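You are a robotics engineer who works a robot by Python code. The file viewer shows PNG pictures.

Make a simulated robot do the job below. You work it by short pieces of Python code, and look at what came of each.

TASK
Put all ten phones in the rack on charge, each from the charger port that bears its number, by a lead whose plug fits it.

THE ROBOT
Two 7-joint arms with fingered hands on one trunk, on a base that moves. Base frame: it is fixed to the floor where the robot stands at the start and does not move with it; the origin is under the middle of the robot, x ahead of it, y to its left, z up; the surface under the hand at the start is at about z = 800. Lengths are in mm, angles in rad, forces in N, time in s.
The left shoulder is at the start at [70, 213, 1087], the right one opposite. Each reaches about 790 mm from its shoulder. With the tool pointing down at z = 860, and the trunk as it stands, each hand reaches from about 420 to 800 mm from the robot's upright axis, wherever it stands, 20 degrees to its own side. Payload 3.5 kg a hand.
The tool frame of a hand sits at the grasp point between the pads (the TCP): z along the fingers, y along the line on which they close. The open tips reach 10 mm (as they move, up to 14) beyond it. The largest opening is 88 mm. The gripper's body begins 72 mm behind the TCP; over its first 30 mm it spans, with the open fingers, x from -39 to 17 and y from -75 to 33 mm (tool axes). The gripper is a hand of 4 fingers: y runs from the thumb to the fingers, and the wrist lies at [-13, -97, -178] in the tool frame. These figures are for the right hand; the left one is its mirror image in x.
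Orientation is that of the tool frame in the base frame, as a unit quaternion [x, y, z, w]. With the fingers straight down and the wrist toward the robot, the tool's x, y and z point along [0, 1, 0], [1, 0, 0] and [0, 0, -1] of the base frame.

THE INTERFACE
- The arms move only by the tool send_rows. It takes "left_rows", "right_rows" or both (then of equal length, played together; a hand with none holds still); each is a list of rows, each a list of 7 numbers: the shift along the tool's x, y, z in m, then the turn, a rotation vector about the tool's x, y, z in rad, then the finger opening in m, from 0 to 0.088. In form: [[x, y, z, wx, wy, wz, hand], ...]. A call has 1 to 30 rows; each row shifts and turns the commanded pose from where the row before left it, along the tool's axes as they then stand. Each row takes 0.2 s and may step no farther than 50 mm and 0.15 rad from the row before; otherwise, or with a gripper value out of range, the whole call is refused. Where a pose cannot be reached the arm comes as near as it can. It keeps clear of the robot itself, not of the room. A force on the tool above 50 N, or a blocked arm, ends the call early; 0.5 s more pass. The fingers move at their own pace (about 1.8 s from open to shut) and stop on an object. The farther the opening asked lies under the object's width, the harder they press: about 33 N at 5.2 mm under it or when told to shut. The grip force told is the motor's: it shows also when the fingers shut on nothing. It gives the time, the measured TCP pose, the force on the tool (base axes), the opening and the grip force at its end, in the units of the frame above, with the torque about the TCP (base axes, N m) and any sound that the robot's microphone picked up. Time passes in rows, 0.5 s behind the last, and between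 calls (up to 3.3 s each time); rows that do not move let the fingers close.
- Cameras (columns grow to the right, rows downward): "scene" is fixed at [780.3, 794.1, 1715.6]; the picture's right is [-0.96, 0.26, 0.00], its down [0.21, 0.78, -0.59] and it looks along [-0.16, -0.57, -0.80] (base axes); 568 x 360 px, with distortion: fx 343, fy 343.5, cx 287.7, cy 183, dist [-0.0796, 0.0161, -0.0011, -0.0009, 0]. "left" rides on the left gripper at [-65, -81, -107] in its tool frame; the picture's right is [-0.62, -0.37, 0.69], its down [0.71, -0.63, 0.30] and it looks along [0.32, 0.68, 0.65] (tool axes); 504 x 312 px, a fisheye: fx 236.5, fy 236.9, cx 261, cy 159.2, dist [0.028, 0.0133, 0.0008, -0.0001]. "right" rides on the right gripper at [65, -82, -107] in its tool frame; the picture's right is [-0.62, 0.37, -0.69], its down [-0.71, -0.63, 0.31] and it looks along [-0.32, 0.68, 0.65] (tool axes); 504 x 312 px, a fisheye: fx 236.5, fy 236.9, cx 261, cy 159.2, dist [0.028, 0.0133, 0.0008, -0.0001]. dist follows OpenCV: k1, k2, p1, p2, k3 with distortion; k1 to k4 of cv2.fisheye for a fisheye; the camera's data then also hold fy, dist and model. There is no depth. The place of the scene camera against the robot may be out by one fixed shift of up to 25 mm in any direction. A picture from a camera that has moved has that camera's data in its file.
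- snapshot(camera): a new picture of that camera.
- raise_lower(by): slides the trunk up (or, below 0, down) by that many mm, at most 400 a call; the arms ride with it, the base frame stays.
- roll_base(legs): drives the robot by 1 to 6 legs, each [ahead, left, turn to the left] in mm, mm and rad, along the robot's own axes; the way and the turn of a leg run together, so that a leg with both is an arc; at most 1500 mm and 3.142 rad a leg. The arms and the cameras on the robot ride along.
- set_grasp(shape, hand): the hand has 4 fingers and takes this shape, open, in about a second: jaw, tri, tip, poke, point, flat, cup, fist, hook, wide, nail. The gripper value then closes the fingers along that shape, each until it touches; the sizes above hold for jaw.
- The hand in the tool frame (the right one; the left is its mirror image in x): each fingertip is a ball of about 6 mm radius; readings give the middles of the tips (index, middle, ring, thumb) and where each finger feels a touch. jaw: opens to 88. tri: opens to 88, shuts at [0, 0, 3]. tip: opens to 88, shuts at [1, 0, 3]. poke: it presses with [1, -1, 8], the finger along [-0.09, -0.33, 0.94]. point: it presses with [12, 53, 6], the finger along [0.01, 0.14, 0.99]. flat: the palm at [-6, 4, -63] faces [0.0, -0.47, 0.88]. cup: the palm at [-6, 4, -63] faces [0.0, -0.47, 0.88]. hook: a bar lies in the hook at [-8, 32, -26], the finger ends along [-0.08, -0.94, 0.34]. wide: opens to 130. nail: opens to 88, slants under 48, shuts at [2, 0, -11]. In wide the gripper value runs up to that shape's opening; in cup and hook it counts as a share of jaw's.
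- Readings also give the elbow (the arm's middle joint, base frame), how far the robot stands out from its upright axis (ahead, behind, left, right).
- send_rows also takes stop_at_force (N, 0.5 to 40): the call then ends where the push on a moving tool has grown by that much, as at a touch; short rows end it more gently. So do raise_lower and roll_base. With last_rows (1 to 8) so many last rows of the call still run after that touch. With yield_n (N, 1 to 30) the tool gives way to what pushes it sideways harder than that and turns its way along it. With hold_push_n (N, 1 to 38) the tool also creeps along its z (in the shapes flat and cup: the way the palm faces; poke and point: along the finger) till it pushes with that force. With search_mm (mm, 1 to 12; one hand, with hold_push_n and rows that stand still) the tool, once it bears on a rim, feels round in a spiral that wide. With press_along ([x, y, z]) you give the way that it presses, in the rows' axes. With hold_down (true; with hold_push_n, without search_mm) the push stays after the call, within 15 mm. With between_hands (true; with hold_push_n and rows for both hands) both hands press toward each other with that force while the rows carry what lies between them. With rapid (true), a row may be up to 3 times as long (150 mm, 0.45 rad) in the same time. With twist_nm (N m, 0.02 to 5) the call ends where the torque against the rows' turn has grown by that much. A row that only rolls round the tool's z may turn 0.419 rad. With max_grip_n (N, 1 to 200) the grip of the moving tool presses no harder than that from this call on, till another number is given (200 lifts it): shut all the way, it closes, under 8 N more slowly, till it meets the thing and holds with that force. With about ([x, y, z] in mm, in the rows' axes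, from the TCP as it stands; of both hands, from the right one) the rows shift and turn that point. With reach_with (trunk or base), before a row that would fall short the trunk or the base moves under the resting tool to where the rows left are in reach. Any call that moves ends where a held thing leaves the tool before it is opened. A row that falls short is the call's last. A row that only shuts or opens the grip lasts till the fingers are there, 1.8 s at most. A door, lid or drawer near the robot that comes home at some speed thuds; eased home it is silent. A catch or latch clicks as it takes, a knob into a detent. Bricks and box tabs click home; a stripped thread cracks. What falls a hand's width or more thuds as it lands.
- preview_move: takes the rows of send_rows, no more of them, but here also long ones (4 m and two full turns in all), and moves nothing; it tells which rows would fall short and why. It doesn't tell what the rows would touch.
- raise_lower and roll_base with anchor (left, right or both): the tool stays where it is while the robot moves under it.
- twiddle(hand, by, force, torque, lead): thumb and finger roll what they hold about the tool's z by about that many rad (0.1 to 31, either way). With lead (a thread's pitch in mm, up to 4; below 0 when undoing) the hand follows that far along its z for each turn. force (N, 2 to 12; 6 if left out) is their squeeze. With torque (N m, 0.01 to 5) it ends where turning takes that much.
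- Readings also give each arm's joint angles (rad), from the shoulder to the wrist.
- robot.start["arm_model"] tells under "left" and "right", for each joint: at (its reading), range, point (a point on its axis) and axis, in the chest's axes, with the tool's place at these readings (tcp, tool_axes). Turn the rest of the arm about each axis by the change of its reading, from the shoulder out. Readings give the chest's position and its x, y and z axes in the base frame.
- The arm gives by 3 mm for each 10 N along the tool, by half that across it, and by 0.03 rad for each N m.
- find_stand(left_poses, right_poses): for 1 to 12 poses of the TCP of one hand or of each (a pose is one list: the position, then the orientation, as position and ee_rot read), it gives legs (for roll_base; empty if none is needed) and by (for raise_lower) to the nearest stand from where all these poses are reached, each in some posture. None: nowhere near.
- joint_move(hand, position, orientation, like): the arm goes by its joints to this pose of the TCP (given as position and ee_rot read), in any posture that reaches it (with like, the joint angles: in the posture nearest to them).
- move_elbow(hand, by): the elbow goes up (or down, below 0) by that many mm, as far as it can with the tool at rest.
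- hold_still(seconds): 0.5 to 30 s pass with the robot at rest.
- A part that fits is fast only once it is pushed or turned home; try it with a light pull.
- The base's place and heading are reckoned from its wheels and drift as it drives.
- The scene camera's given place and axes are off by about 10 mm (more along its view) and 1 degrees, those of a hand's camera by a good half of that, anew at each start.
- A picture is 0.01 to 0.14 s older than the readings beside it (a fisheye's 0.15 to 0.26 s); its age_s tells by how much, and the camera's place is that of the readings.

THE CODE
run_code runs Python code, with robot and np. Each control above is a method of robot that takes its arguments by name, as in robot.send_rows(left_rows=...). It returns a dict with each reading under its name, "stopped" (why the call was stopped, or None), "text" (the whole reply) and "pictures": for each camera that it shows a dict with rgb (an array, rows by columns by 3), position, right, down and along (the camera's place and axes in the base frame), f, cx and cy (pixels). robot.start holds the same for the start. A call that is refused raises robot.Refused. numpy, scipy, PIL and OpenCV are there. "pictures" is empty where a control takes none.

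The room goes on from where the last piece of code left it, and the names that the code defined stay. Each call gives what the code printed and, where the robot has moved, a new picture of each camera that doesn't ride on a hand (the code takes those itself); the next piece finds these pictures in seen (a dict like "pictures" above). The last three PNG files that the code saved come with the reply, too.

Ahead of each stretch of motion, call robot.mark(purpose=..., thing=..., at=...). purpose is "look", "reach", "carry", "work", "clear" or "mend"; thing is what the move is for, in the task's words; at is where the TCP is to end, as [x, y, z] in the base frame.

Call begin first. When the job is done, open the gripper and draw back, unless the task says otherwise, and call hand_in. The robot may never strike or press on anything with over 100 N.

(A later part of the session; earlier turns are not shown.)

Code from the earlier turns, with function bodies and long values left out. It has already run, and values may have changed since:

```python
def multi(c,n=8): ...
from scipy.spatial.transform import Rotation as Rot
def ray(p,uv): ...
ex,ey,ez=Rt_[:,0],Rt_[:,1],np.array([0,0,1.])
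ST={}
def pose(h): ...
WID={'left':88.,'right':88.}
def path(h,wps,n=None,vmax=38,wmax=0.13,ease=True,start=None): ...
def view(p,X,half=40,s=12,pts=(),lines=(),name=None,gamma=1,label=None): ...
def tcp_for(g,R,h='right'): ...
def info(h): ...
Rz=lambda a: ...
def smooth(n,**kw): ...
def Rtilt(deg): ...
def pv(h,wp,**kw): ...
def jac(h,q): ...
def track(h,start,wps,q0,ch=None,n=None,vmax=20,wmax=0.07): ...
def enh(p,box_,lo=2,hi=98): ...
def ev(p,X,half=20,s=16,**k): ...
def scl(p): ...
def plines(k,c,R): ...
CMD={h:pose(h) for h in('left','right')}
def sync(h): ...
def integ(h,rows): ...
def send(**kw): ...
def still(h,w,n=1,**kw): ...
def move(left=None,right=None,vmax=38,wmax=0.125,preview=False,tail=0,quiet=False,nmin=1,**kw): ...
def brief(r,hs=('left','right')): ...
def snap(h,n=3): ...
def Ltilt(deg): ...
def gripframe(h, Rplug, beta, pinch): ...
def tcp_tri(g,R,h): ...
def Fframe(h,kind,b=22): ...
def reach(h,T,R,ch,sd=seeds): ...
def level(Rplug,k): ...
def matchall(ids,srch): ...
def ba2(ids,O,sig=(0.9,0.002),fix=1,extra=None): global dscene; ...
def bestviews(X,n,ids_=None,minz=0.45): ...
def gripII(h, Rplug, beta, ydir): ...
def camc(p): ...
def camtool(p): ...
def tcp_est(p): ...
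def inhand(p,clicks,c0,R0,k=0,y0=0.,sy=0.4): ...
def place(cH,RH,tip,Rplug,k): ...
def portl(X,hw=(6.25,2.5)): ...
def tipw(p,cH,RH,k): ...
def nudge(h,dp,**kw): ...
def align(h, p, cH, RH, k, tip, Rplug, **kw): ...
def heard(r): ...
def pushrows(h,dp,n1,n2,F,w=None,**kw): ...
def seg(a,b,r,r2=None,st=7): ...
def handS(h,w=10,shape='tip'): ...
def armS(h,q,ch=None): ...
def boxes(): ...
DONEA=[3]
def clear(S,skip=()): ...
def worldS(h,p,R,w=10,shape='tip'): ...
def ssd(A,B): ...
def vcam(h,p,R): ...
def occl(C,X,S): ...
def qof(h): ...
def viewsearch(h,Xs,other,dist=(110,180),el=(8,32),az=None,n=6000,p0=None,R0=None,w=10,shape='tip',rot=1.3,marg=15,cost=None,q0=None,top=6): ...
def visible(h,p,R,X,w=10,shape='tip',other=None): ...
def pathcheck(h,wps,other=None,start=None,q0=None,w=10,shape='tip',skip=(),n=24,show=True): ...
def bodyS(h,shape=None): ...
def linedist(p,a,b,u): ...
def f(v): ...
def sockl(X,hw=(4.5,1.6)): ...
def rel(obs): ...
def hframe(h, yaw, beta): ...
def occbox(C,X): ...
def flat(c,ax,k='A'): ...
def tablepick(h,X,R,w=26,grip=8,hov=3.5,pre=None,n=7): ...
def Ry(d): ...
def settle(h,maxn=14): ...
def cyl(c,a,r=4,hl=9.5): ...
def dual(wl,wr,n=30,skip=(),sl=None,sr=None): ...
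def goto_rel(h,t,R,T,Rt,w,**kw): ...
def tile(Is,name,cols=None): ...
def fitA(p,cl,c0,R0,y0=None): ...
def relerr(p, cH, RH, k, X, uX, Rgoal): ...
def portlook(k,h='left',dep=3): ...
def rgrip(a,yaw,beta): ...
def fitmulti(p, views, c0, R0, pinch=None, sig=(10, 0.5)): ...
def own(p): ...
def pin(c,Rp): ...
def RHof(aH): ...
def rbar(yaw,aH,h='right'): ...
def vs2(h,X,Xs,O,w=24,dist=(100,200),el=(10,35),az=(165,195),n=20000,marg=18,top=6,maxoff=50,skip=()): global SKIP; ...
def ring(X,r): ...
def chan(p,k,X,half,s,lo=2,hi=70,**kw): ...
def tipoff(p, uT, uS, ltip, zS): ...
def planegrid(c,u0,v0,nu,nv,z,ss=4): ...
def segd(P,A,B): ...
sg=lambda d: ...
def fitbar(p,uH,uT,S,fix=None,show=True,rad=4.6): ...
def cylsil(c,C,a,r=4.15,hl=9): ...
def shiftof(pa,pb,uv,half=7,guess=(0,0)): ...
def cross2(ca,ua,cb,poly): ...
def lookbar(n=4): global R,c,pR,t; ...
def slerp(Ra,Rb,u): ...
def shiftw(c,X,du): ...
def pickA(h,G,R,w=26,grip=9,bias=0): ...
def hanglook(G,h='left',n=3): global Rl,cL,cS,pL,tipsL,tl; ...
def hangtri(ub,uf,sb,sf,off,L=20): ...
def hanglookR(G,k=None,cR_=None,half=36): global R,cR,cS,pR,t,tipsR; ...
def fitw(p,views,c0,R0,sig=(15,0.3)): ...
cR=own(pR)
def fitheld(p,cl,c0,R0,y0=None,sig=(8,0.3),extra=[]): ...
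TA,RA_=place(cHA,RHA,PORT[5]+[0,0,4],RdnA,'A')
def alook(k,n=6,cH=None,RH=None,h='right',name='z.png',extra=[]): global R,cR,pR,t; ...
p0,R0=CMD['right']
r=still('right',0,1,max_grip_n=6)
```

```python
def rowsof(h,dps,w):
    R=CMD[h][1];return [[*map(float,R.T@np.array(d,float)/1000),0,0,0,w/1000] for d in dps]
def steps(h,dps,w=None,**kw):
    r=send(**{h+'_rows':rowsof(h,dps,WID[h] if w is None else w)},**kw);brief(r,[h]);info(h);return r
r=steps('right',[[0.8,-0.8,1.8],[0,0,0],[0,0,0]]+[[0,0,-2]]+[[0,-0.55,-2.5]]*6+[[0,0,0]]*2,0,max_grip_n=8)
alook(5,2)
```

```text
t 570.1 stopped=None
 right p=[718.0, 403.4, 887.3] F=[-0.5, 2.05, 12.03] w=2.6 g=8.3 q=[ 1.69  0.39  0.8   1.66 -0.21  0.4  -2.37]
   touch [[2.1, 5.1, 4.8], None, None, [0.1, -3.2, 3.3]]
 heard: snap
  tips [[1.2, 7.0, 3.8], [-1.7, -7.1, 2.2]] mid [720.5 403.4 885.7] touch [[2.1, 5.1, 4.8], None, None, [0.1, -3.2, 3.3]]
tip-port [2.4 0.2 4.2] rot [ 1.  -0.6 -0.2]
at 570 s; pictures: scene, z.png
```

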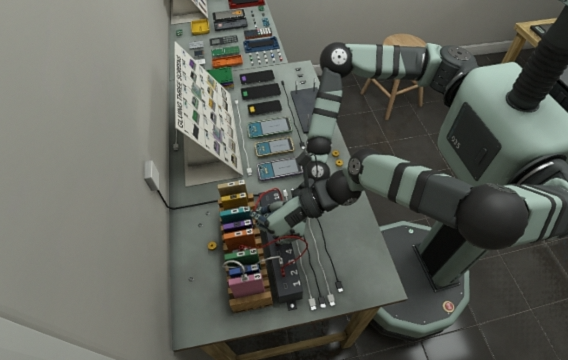

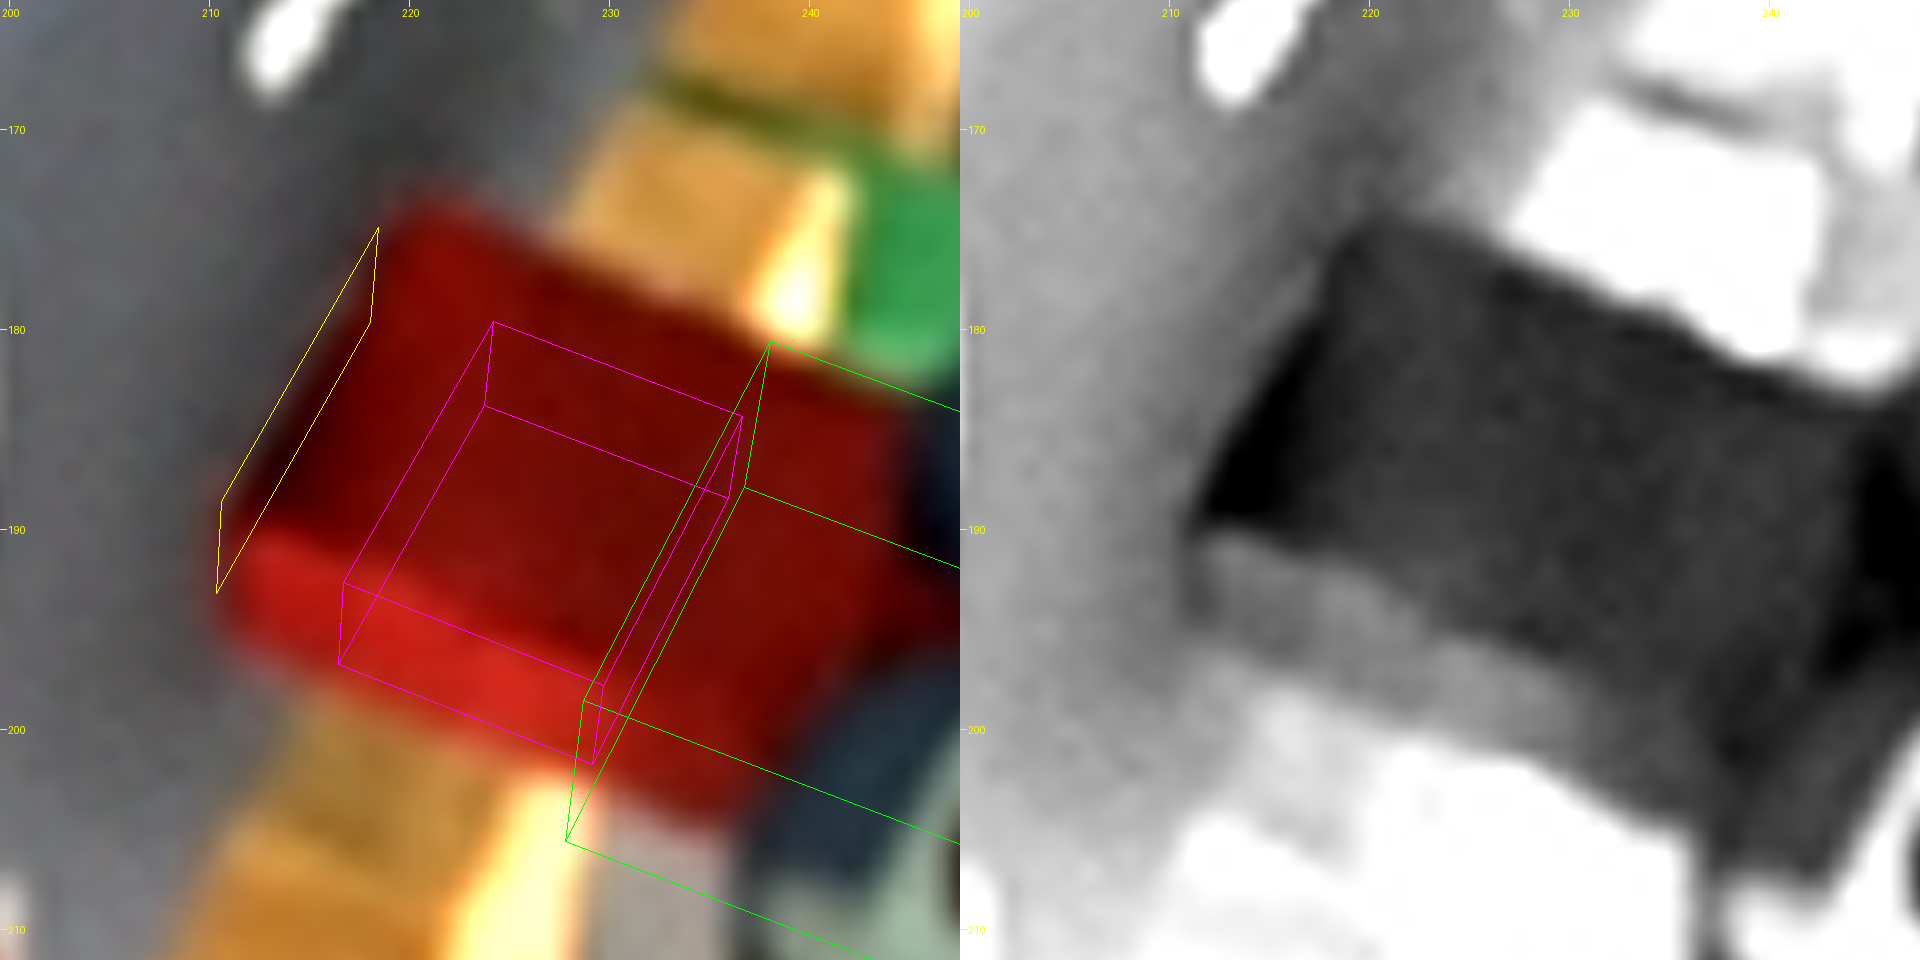

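```python
DONEA.append(5)
pL=snap('left',4);cL=own(pL);tl,Rl=tcp_est(pL)
aL=Rl.T@(-ez);aL=Rot.from_rotvec([0,np.radians(8),0]).as_matrix()@aL;mL=np.array([-0.4,-0.5,2.6])
print(aL)
tile([view(cL,(280,195),45,10,gamma=0.6,lines=cylsil(cL,tl+Rl@(mL-aL*5.2),Rl@aL,4,10)),view(cL,(252,156),150,3)],'z.png',2)
HPos=np.array([770,340,1060.])
out=[]
for ly in (-20,0,20,40):
  for lt in (58,70,82):
    RLx=Rz(np.radians(ly))@Ltilt(lt);a=RLx@aL;SLx=worldS('left',HPos,RLx,5);g=HPos+RLx@mL-a*12.5
    Tl=track('left',CMD['left'],[(HPos,RLx,0)],qof('left'));SLa=np.vstack([SLx,armS('left',Tl[-1,:7])])
    s=''
    for ry in (-30,-10,10,30,50,70):
        Rr=rgrip(a,ry,-7);T=tcp_for(g,Rr);s+=' %d:%.0f'%(ry,ssd(worldS('right',T,Rr,18),SLa))
    print(ly,lt,'a',a.round(2),'m %.2f'%Tl[:,8].min(),'c %.0f'%clear(SLa)[0],s)
```

```text
[ 0.914 -0.006  0.406]
-20 58 a [ 0.05  0.13 -0.99] m 0.56 c 84  -30:-7 -10:-5 10:-5 30:-2 50:3 70:4
-20 70 a [-0.03 -0.06 -1.  ] m 0.56 c 78  -30:-7 -10:-5 10:-5 30:-2 50:3 70:4
-20 82 a [-0.11 -0.25 -0.96] m 0.56 c 53  -30:-7 -10:-5 10:-5 30:-2 50:3 70:4
0 58 a [-0.    0.14 -0.99] m 0.56 c 84  -30:-4 -10:-7 10:-5 30:-5 50:-2 70:3
0 70 a [-0.01 -0.07 -1.  ] m 0.56 c 79  -30:-4 -10:-7 10:-5 30:-5 50:-2 70:3
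0 82 a [-0.02 -0.27 -0.96] m 0.56 c 68  -30:-4 -10:-7 10:-5 30:-5 50:-2 70:3
20 58 a [-0.05  0.13 -0.99] m 0.56 c 84  -30:-4 -10:-4 10:-7 30:-5 50:-5 70:-2
20 70 a [ 0.02 -0.07 -1.  ] m 0.56 c 80  -30:-4 -10:-4 10:-7 30:-5 50:-5 70:-2
20 82 a [ 0.08 -0.26 -0.96] m 0.56 c 72  -30:-4 -10:-4 10:-7 30:-5 50:-5 70:-2
40 58 a [-0.09  0.11 -0.99] m 0.46 c 84  -30:-1 -10:-4 10:-4 30:-7 50:-5 70:-5
40 70 a [ 0.04 -0.06 -1.  ] m 0.50 c 80  -30:-1 -10:-4 10:-4 30:-7 50:-5 70:-5
40 82 a [ 0.16 -0.22 -0.96] m 0.47 c 72  -30:-1 -10:-4 10:-4 30:-7 50:-5 70:-5
at 570 s; pictures: z.png
```

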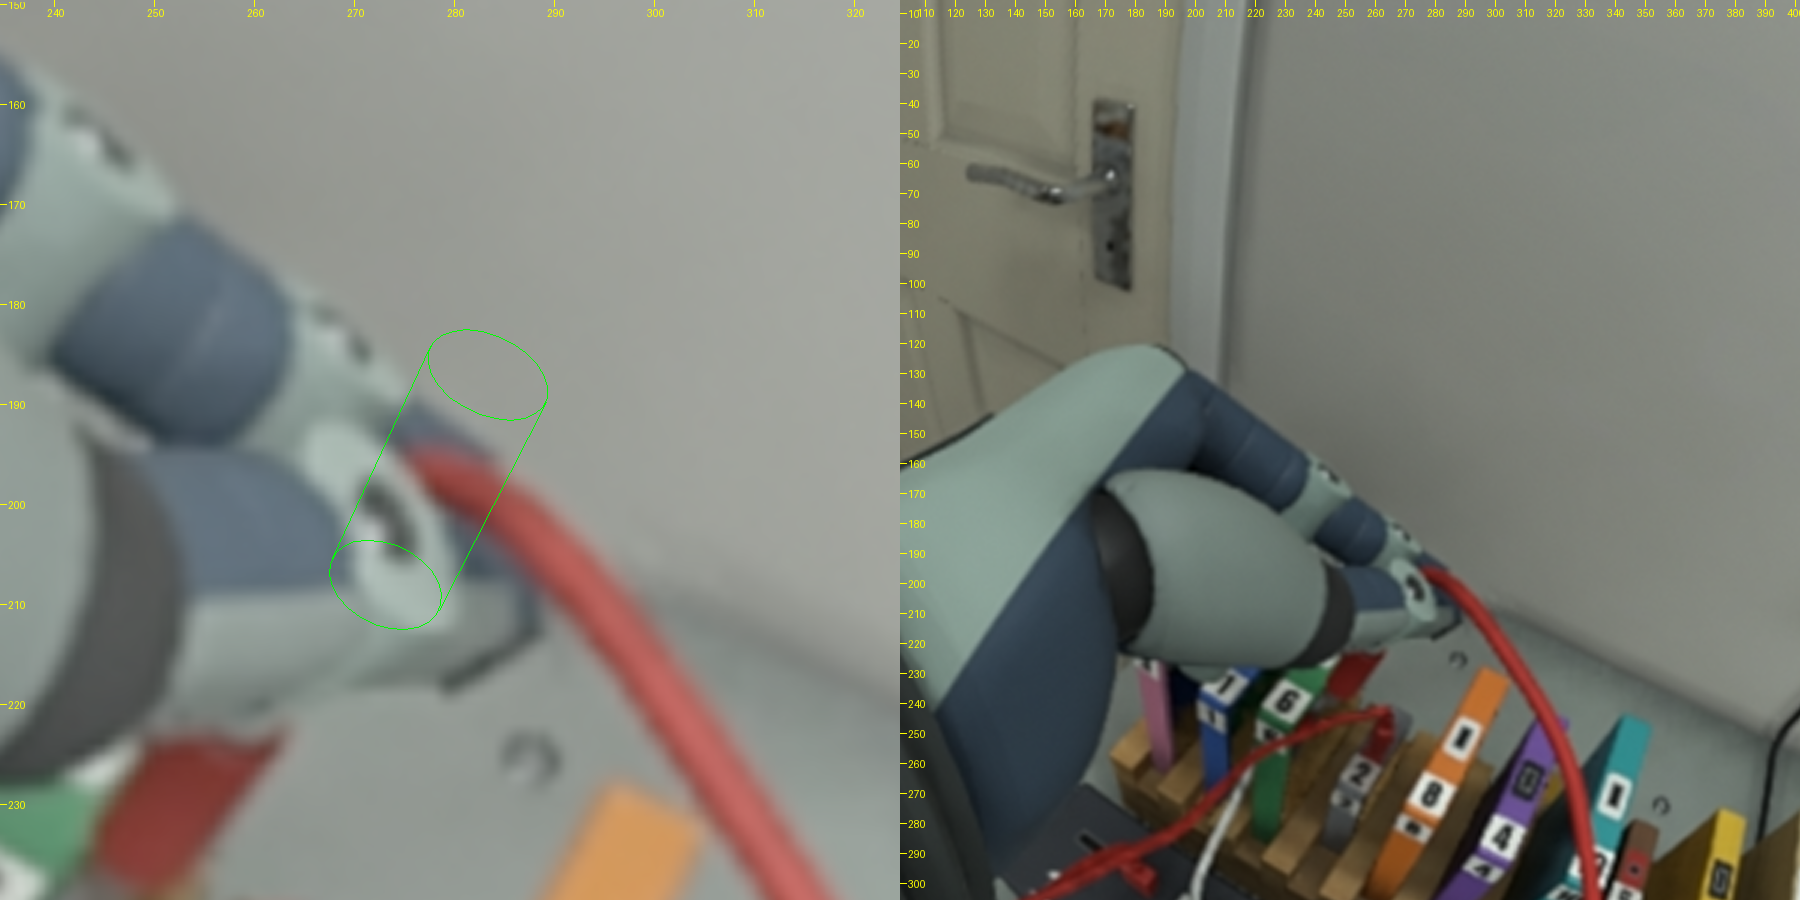

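```python
info('left');print(ST['left_width'],ST['left_grip_force'])
cS=scl(multi('scene',8));pR=snap('right',2)
tile([view(cL,(262,218),32,14,gamma=0.55),ev(cS,tl,22,20,pts=[tl]),view(cS,tl,55,8,gamma=0.6)],'z.png',2)
```

```text
tips [[-1.9, 1.4, 3.7], [0.8, -4.0, 2.6]] mid [ 766.   423.2 1074. ] touch None
0.0 7.9
at 570 s; pictures: z.png
```

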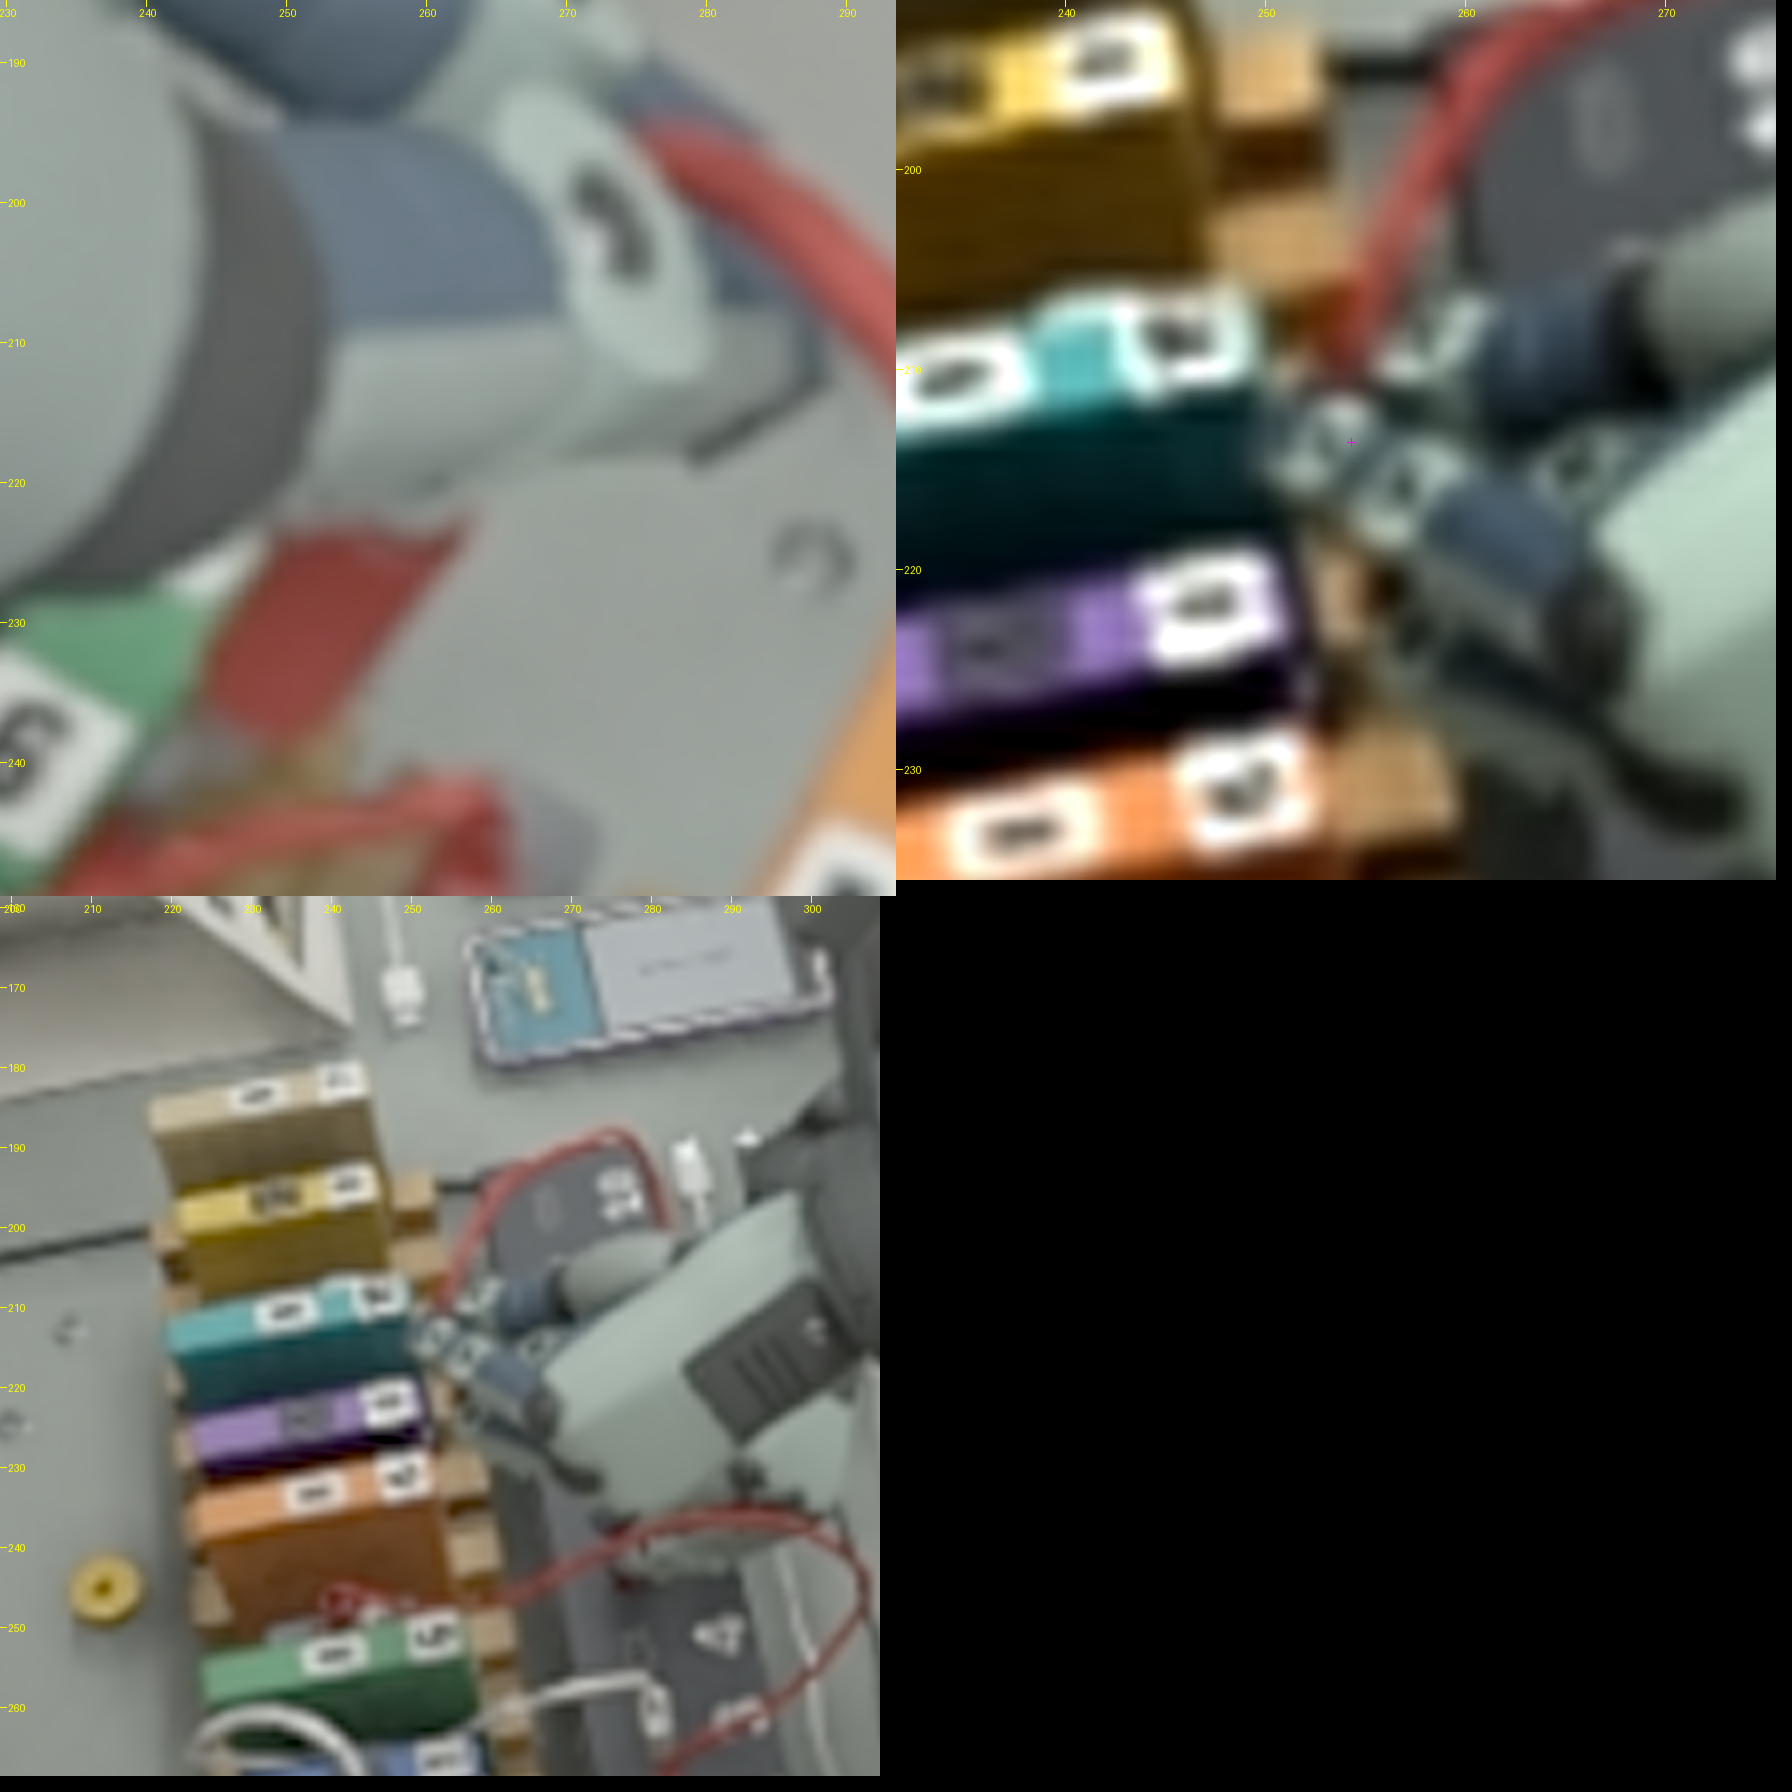

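```python
polyS=np.array([(254,210),(257,201),(260,195),(267,190.5),(275,188),(279,192),(281,200)])+[0.6,0.5]
for u in [(278,197),(290,208),(303,226),(315,250),(326,275),(333,303)]:
    d,X=cross2(cL,u,cS,polyS);print(u,round(d,1),X.round())
for dist in (140,150,160):
    Xb=cL['position']+ray(cL,(257,221.5))*dist;Xf=cL['position']+ray(cL,(248.5,235))*(dist+11)
    print(dist,(Rl.T@(Xb-tl)).round(),(Rl.T@(Xf-tl)).round(),Xb.round(),np.linalg.norm(Xb-Xf).round(1),'px width',8*236/dist)
tile([view(own(pR),(252,156),156,3,gamma=0.7),view(cL,(300,200),156,3,gamma=0.7)],'z.png',2)
```

```text
(278, 197) 0.0 [ 762.  424. 1085.]
(290, 208) 0.0 [ 757.  414. 1086.]
(303, 226) 0.0 [ 752.  402. 1082.]
(315, 250) 0.0 [ 747.  389. 1072.]
(326, 275) 0.0 [ 743.  375. 1058.]
(333, 303) 0.0 [ 742.  356. 1026.]
140 [  6. -14. -16.] [ 20. -14. -11.] [ 743.  428. 1079.] 14.7 px width 13.485714285714286
150 [11. -9. -9.] [25. -9. -4.] [ 749.  429. 1071.] 15.1 px width 12.586666666666666
160 [16. -4. -2.] [31. -4.  2.] [ 755.  431. 1063.] 15.6 px width 11.8
at 570 s; pictures: z.png
```

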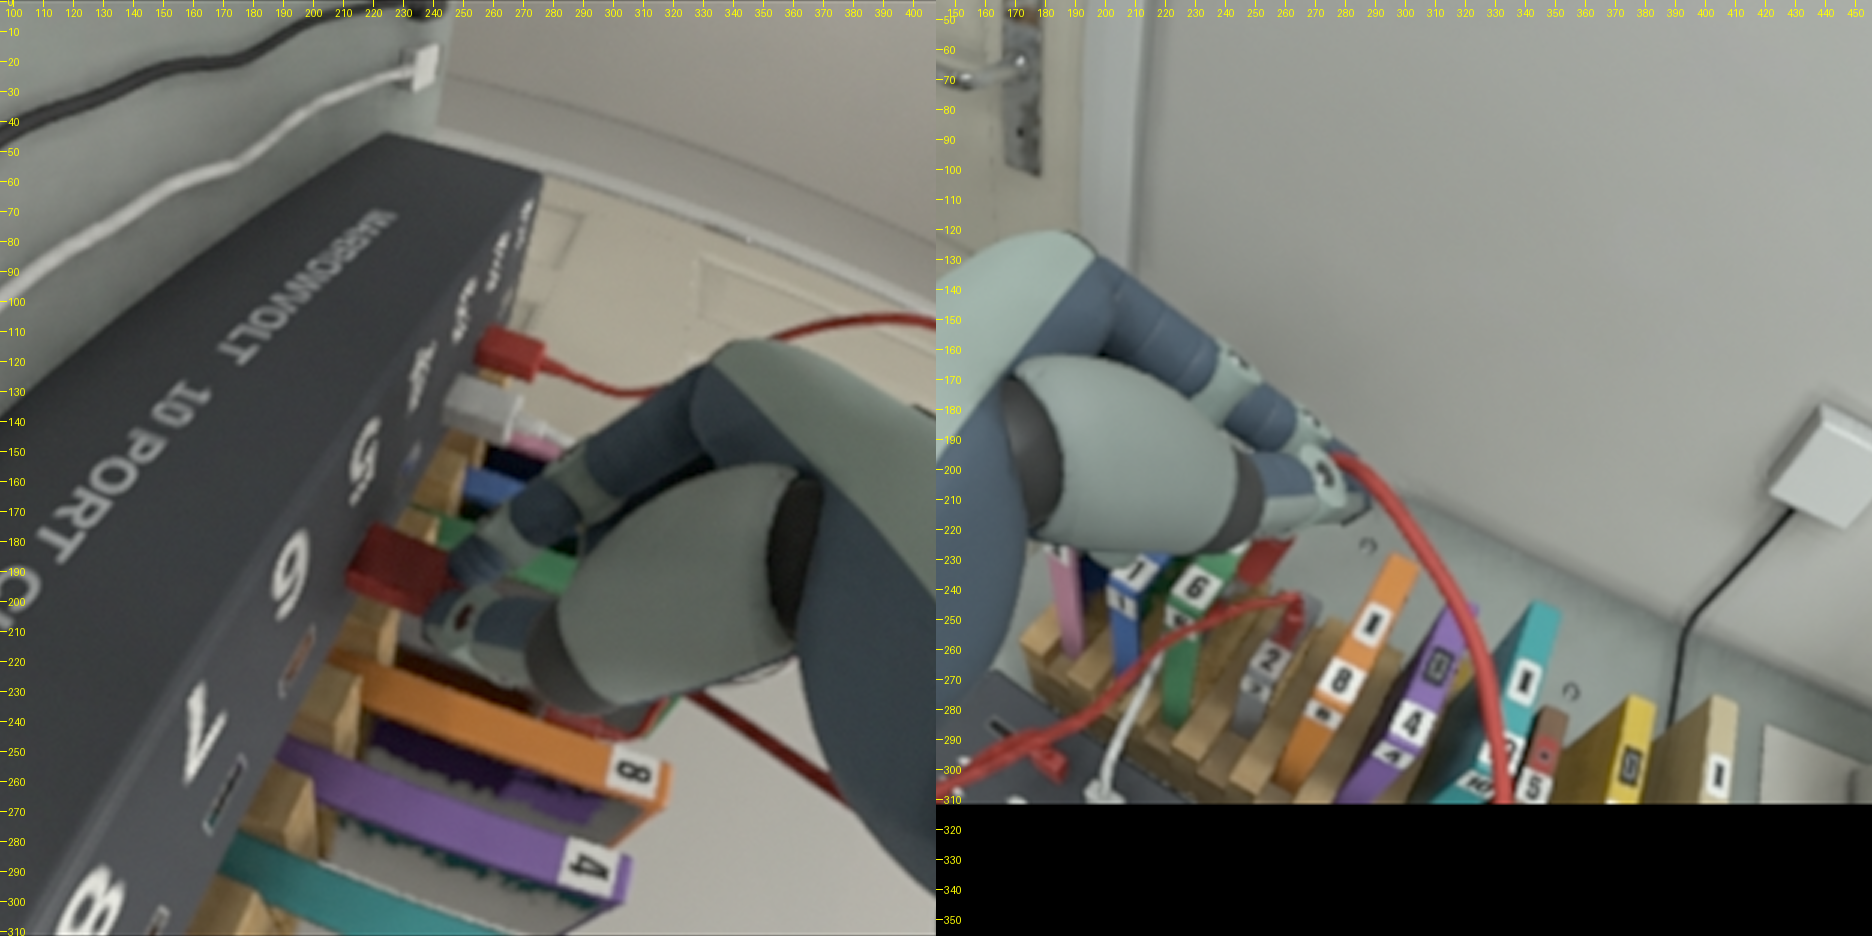

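```python
_boxes0=boxes
def boxes():
    B=_boxes0();B['board']=(np.array([890,-95,930.]),(32,212,130));B['board2']=(np.array([815,-95,865.]),(52,212,65));return B
Bk=np.array([757,431,1061.]);Rr=Rz(np.radians(56))@Rtilt(55);pre=Bk-Rr[:,2]*48
p0,R0=CMD['right'];pm=pose('right')[0]
rel_=[(p0+[0,1.5,9],R0,18),(p0+[-14,2,16],R0,20),(p0+[-60,0,35],R0,20)]
wr=[(np.array([640,300,930.]),slerp(R0,Rr,.12),22),(np.array([700,255,985.]),slerp(R0,Rr,.45),22),(np.array([800,300,1085.]),slerp(R0,Rr,.9),22),(pre,Rr,20)]
pathcheck('right',rel_[2:]+wr,bodyS('left'),start=rel_[1][:2])
CORD=np.vstack([seg(a_,b_,2) for a_,b_ in zip([(762,424,1085),(747,389,1072),(742,356,1026),(715,330,985),(700,360,930)],[(747,389,1072),(742,356,1026),(715,330,985),(700,360,930),(720,403,895)])])
f,L_=path('right',wr,start=rel_[2][:2]);print([round(ssd(worldS('right',*f(u)),CORD)) for u in np.linspace(0,1,15)])
print(pv('right',rel_+wr))
```

```text
right rows 18 hand (np.float64(3.0), 'A5', np.float64(0.0)) arm (np.float64(99.3), 'board') other 103 ikerr 25.8 margin 0.02 [ 1.61  0.11  0.9   0.05  0.   -1.63 -0.94]
[43, 42, 57, 58, 50, 42, 44, 46, 50, 55, 62, 74, 73, 45, 18]
right hand would fall short: row 15, 16, 17, 18 (row 15: the arm is stretched; short by 11.0 mm and 0.07 rad; no clear posture reaches the last pose from here; it does wi
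at 570 s; pictures: scene
```

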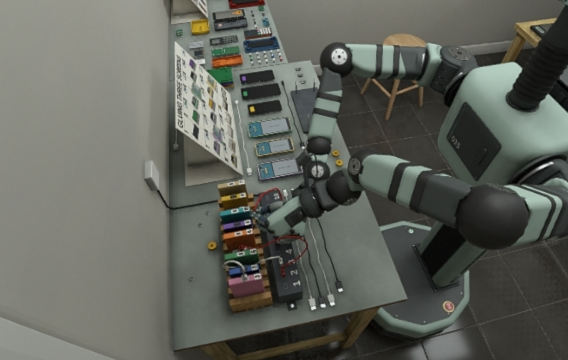

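```python
tl,Rl=tcp_est(pL);BkL=np.array([17.5,-2.5,0]);aL=np.array([0.96,0,0.27])
CL=(CORD[:,:3]-tl)@Rl;CL=CL[np.linalg.norm(CL,axis=1)<95]
q0=track('right',rel_[1][:2],rel_[2:]+wr[:2],qof('right'))[-1,:7]
for P,ly in (([700,390,1075],40),([680,400,1075],45),([720,370,1075],30),([700,390,1075],25)):
    RLx=Rz(np.radians(ly))@Ltilt(58);P=np.array(P,float);SLx=worldS('left',P,RLx,-6);a=RLx@aL;Bk=P+RLx@BkL;Cw=np.c_[CL@RLx.T+P,np.full(len(CL),1.8)]
    for dy in (0,15,-15):
      for be in (-22,-32):
        Rr=rgrip(a,ly+dy,be);T=tcp_for(Bk+a*3,Rr);Tq=track('right',wr[1][:2],[(T-Rr[:,2]*48,Rr,20),(T,Rr,20)],q0)
        SR=worldS('right',T,Rr,18);print(P,ly,dy,be,'L %.1f cord %.1f'%(ssd(SR,SLx),ssd(SR,Cw[4:])),'ik %.1f m %.2f'%(Tq[:,7].max(),Tq[:,8].min()),Tq[-1,:7].round(2))
```

```text
[ 700.  390. 1075.] 40 0 -22 L 1.3 cord -2.4 ik 0.0 m 0.84 [ 1.9   0.46  1.2   1.27  0.48 -0.65 -0.72]
[ 700.  390. 1075.] 40 0 -32 L 3.9 cord -5.1 ik 0.0 m 0.86 [ 1.79  0.49  1.29  1.2   0.44 -0.75 -0.69]
[ 700.  390. 1075.] 40 15 -22 L -2.1 cord -2.5 ik 0.0 m 0.71 [ 1.85  0.36  1.18  1.05  0.44 -0.94 -0.95]
[ 700.  390. 1075.] 40 15 -32 L 0.6 cord -0.4 ik 0.0 m 0.57 [ 1.75  0.33  1.25  0.89  0.47 -1.09 -0.93]
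[ 700.  390. 1075.] 40 -15 -22 L 3.7 cord 3.8 ik 0.0 m 0.89 [ 1.95  0.5   1.2   1.44  0.54 -0.4  -0.48]
[ 700.  390. 1075.] 40 -15 -32 L 4.9 cord -1.3 ik 0.0 m 0.95 [ 1.85  0.57  1.27  1.43  0.46 -0.45 -0.44]
[ 680.  400. 1075.] 45 0 -22 L 1.3 cord -2.4 ik 0.0 m 0.84 [ 1.9   0.46  1.2   1.31  0.47 -0.68 -0.75]
[ 680.  400. 1075.] 45 0 -32 L 3.9 cord -5.1 ik 0.0 m 0.84 [ 1.79  0.48  1.28  1.24  0.45 -0.79 -0.72]
[ 680.  400. 1075.] 45 15 -22 L -2.1 cord -2.5 ik 0.0 m 0.71 [ 1.86  0.36  1.17  1.09  0.44 -0.97 -0.98]
[ 680.  400. 1075.] 45 15 -32 L 0.6 cord -0.4 ik 0.0 m 0.62 [ 1.76  0.32  1.24  0.93  0.47 -1.13 -0.96]
[ 680.  400. 1075.] 45 -15 -22 L 3.7 cord 3.8 ik 0.0 m 0.90 [ 1.96  0.51  1.2   1.48  0.53 -0.44 -0.51]
[ 680.  400. 1075.] 45 -15 -32 L 4.9 cord -1.3 ik 0.0 m 0.95 [ 1.85  0.57  1.27  1.46  0.45 -0.49 -0.48]
[ 720.  370. 1075.] 30 0 -22 L 1.3 cord -2.4 ik 0.0 m 0.91 [ 1.91  0.52  1.2   1.32  0.48 -0.51 -0.62]
[ 720.  370. 1075.] 30 0 -32 L 3.9 cord -5.1 ik 0.0 m 0.95 [ 1.8   0.56  1.28  1.27  0.42 -0.59 -0.59]
[ 720.  370. 1075.] 30 15 -22 L -2.1 cord -2.5 ik 0.0 m 0.81 [ 1.85  0.44  1.19  1.11  0.44 -0.79 -0.86]
[ 720.  370. 1075.] 30 15 -32 L 0.6 cord -0.4 ik 0.0 m 0.74 [ 1.75  0.43  1.28  0.99  0.43 -0.93 -0.83]
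[ 720.  370. 1075.] 30 -15 -22 L 3.7 cord 3.8 ik 0.0 m 0.87 [ 1.97  0.53  1.19  1.47  0.56 -0.28 -0.37]
[ 720.  370. 1075.] 30 -15 -32 L 4.9 cord -1.3 ik 0.0 m 0.95 [ 1.86  0.61  1.26  1.48  0.46 -0.31 -0.35]
[ 700.  390. 1075.] 25 0 -22 L 1.3 cord -2.4 ik 0.0 m 0.95 [ 1.94  0.54  1.2   1.5   0.48 -0.32 -0.49]
[ 700.  390. 1075.] 25 0 -32 L 3.9 cord -5.1 ik 0.0 m 0.95 [ 1.83  0.6   1.27  1.48  0.39 -0.38 -0.47]
[ 700.  390. 1075.] 25 15 -22 L -2.1 cord -2.5 ik 0.0 m 0.90 [ 1.88  0.5   1.21  1.34  0.41 -0.57 -0.73]
[ 700.  390. 1075.] 25 15 -32 L 0.6 cord -0.4 ik 0.0 m 0.91 [ 1.77  0.52  1.3   1.26  0.38 -0.69 -0.7 ]
[ 700.  390. 1075.] 25 -15 -22 L 3.7 cord 3.8 ik 0.0 m 0.84 [ 2.    0.53  1.19  1.61  0.58 -0.12 -0.22]
[ 700.  390. 1075.] 25 -15 -32 L 4.9 cord -1.3 ik 0.0 m 0.87 [ 1.9   0.62  1.24  1.64  0.46 -0.12 -0.21]
at 570 s; pictures: none, as the robot has not moved
```

```python
a=Rl@aL;Bk=tl+Rl@BkL;SLx=worldS('left',tl,Rl,-6)
for yw,be in ((35,-22),(28,-20),(20,-20),(20,-12),(10,-15)):
    Rr=rgrip(a,yw,be);T=tcp_for(Bk+a*3,Rr);Tq=track('right',wr[1][:2],[(T-Rr[:,2]*45,Rr,20),(T,Rr,20)],q0)
    SR=worldS('right',T,Rr,18);print(yw,be,'L %.1f cord %.1f'%(ssd(SR,SLx),ssd(SR,CORD[3:])),'ik %.1f m %.2f'%(Tq[:,7].max(),Tq[:,8].min()),Tq[-1,:7].round(2))
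Rr=rgrip(a,28,-20);pre=Bk-Rr[:,2]*45
wr=[(np.array([640,300,930.]),slerp(R0,Rr,.12),22),(np.array([690,255,985.]),slerp(R0,Rr,.45),22),(np.array([770,310,1095.]),slerp(R0,Rr,.9),22),(pre,Rr,20)]
pathcheck('right',rel_[2:]+wr,bodyS('left'),start=rel_[1][:2])
f,L_=path('right',wr,start=rel_[2][:2]);print([round(ssd(worldS('right',*f(u)),CORD)) for u in np.linspace(0,1,15)])
print(pv('right',rel_+wr))
```

```text
35 -22 L 3.7 cord 1.3 ik 0.2 m 0.41 [ 1.82  0.09  1.15  0.65  0.58 -0.88 -0.75]
28 -20 L -1.3 cord 5.1 ik 0.0 m 0.50 [ 1.87  0.14  1.15  0.81  0.6  -0.71 -0.64]
20 -20 L -4.4 cord 8.5 ik 0.0 m 0.55 [ 1.9   0.17  1.17  0.92  0.65 -0.57 -0.51]
20 -12 L -5.7 cord 11.1 ik 0.0 m 0.46 [ 1.96  0.09  1.1   0.89  0.71 -0.57 -0.55]
10 -15 L -4.8 cord 9.0 ik 0.0 m 0.49 [ 1.97  0.11  1.13  0.96  0.77 -0.45 -0.38]
right rows 18 hand (np.float64(3.0), 'A5', np.float64(0.0)) arm (np.float64(99.5), 'charger') other 11 ikerr 0.0 margin 0.42 [ 1.92  0.08  1.05  0.63  0.58 -0.9  -0.62]
[43, 41, 54, 59, 52, 45, 46, 47, 48, 51, 55, 63, 62, 30, 9]
every row is in reach
at 570 s; pictures: scene
```

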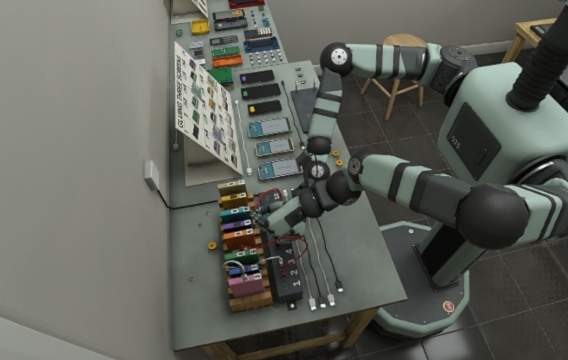

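```python
Rr=rgrip(a,32,-21);pre=Bk-Rr[:,2]*20-Rr[:,0]*30
wr=[(np.array([640,300,930.]),slerp(R0,Rr,.12),22),(np.array([700,255,985.]),slerp(R0,Rr,.45),22),(np.array([795,320,1060.]),slerp(R0,Rr,.9),22),(pre,Rr,20)]
pathcheck('right',wr,bodyS('left'),start=rel_[2][:2],q0=track('right',rel_[1][:2],rel_[2:],qof('right'))[-1,:7])
f,L_=path('right',wr,start=rel_[2][:2]);cl=[round(ssd(worldS('right',*f(u)),CORD)) for u in np.linspace(0,1,15)];print(cl)
assert min(cl)>8
robot.mark(purpose='clear',thing='A plug in port 5',at=list(map(float,rel_[-1][0])))
r=move(right=rel_[:1],nmin=2,quiet=True)
r=move(right=rel_[1:],nmin=3,quiet=True)
robot.mark(purpose='reach',thing='barrel plug of the red lead for phone 5',at=list(map(float,pre)))
r=smooth(20,right=wr)
pL=snap('left',3);cL=own(pL);pR=snap('right',3);cR=own(pR);cS=scl(multi('scene',5))
tile([view(cL,(268,222),40,11,gamma=0.55),view(cR,Bk,40,11,gamma=0.55,pts=[Bk]),view(cS,tl,40,11,gamma=0.6),view(cR,Bk,150,3,gamma=0.7)],'z.png',2)
```

```text
right rows 16 hand (np.float64(45.3), 'charger', np.float64(0.0)) arm (np.float64(134.6), 'board') other 18 ikerr 0.1 margin 0.42 [ 1.82  0.08  1.07  0.55  0.54 -0.95 -0.73]
[43, 41, 53, 58, 50, 41, 41, 43, 44, 45, 48, 54, 58, 26, 4]
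Traceback (most recent call last):
  File "code276", line 5, in <module>
    assert min(cl)>8
           ^^^^^^^^^
AssertionError
at 570 s; pictures: none, as the robot has not moved
```

```python
pre=Bk-Rr[:,2]*22-Rr[:,0]*30+Rr[:,1]*14;wr[-1]=(pre,Rr,20)
Tq=pathcheck('right',wr,bodyS('left'),start=rel_[2][:2],q0=track('right',rel_[1][:2],rel_[2:],qof('right'))[-1,:7])
f,L_=path('right',wr,start=rel_[2][:2]);cl=[round(ssd(worldS('right',*f(u)),CORD)) for u in np.linspace(0,1,15)];print(cl,pv('right',rel_+wr))
assert min(cl)>8 and Tq[:,7].max()<2
robot.mark(purpose='clear',thing='A plug in port 5',at=list(map(float,rel_[-1][0])))
r=move(right=rel_[:1],nmin=2,quiet=True)
r=move(right=rel_[1:],nmin=3,quiet=True)
robot.mark(purpose='reach',thing='barrel plug of the red lead for phone 5',at=list(map(float,pre)))
r=smooth(20,right=wr)
pL=snap('left',3);cL=own(pL);pR=snap('right',3);cR=own(pR);cS=scl(multi('scene',5))
tile([view(cL,(268,222),40,11,gamma=0.55),view(cR,Bk,40,11,gamma=0.55,pts=[Bk]),view(cS,tl,40,11,gamma=0.6),view(cR,Bk,150,3,gamma=0.7)],'z.png',2)
```

```text
right rows 16 hand (np.float64(45.3), 'charger', np.float64(0.0)) arm (np.float64(134.4), 'board') other 14 ikerr 0.2 margin 0.24 [ 1.75 -0.05  0.92  0.27  0.37 -1.13 -0.58]
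[43, 41, 53, 58, 50, 41, 42, 43, 44, 45, 48, 55, 58, 29, 13] every row is in reach
t 577.7 stopped=None
 right p=[788.3, 409.4, 1059.9] F=[-0.6, -1.0, 1.0] w=21.1 g=0.0 q=[ 1.77 -0.03  0.95  0.32  0.42 -1.1  -0.62]
  err right [1.2 3.2 0.8] [0.1 0.1 0.3]
at 578 s; pictures: scene, z.png
```

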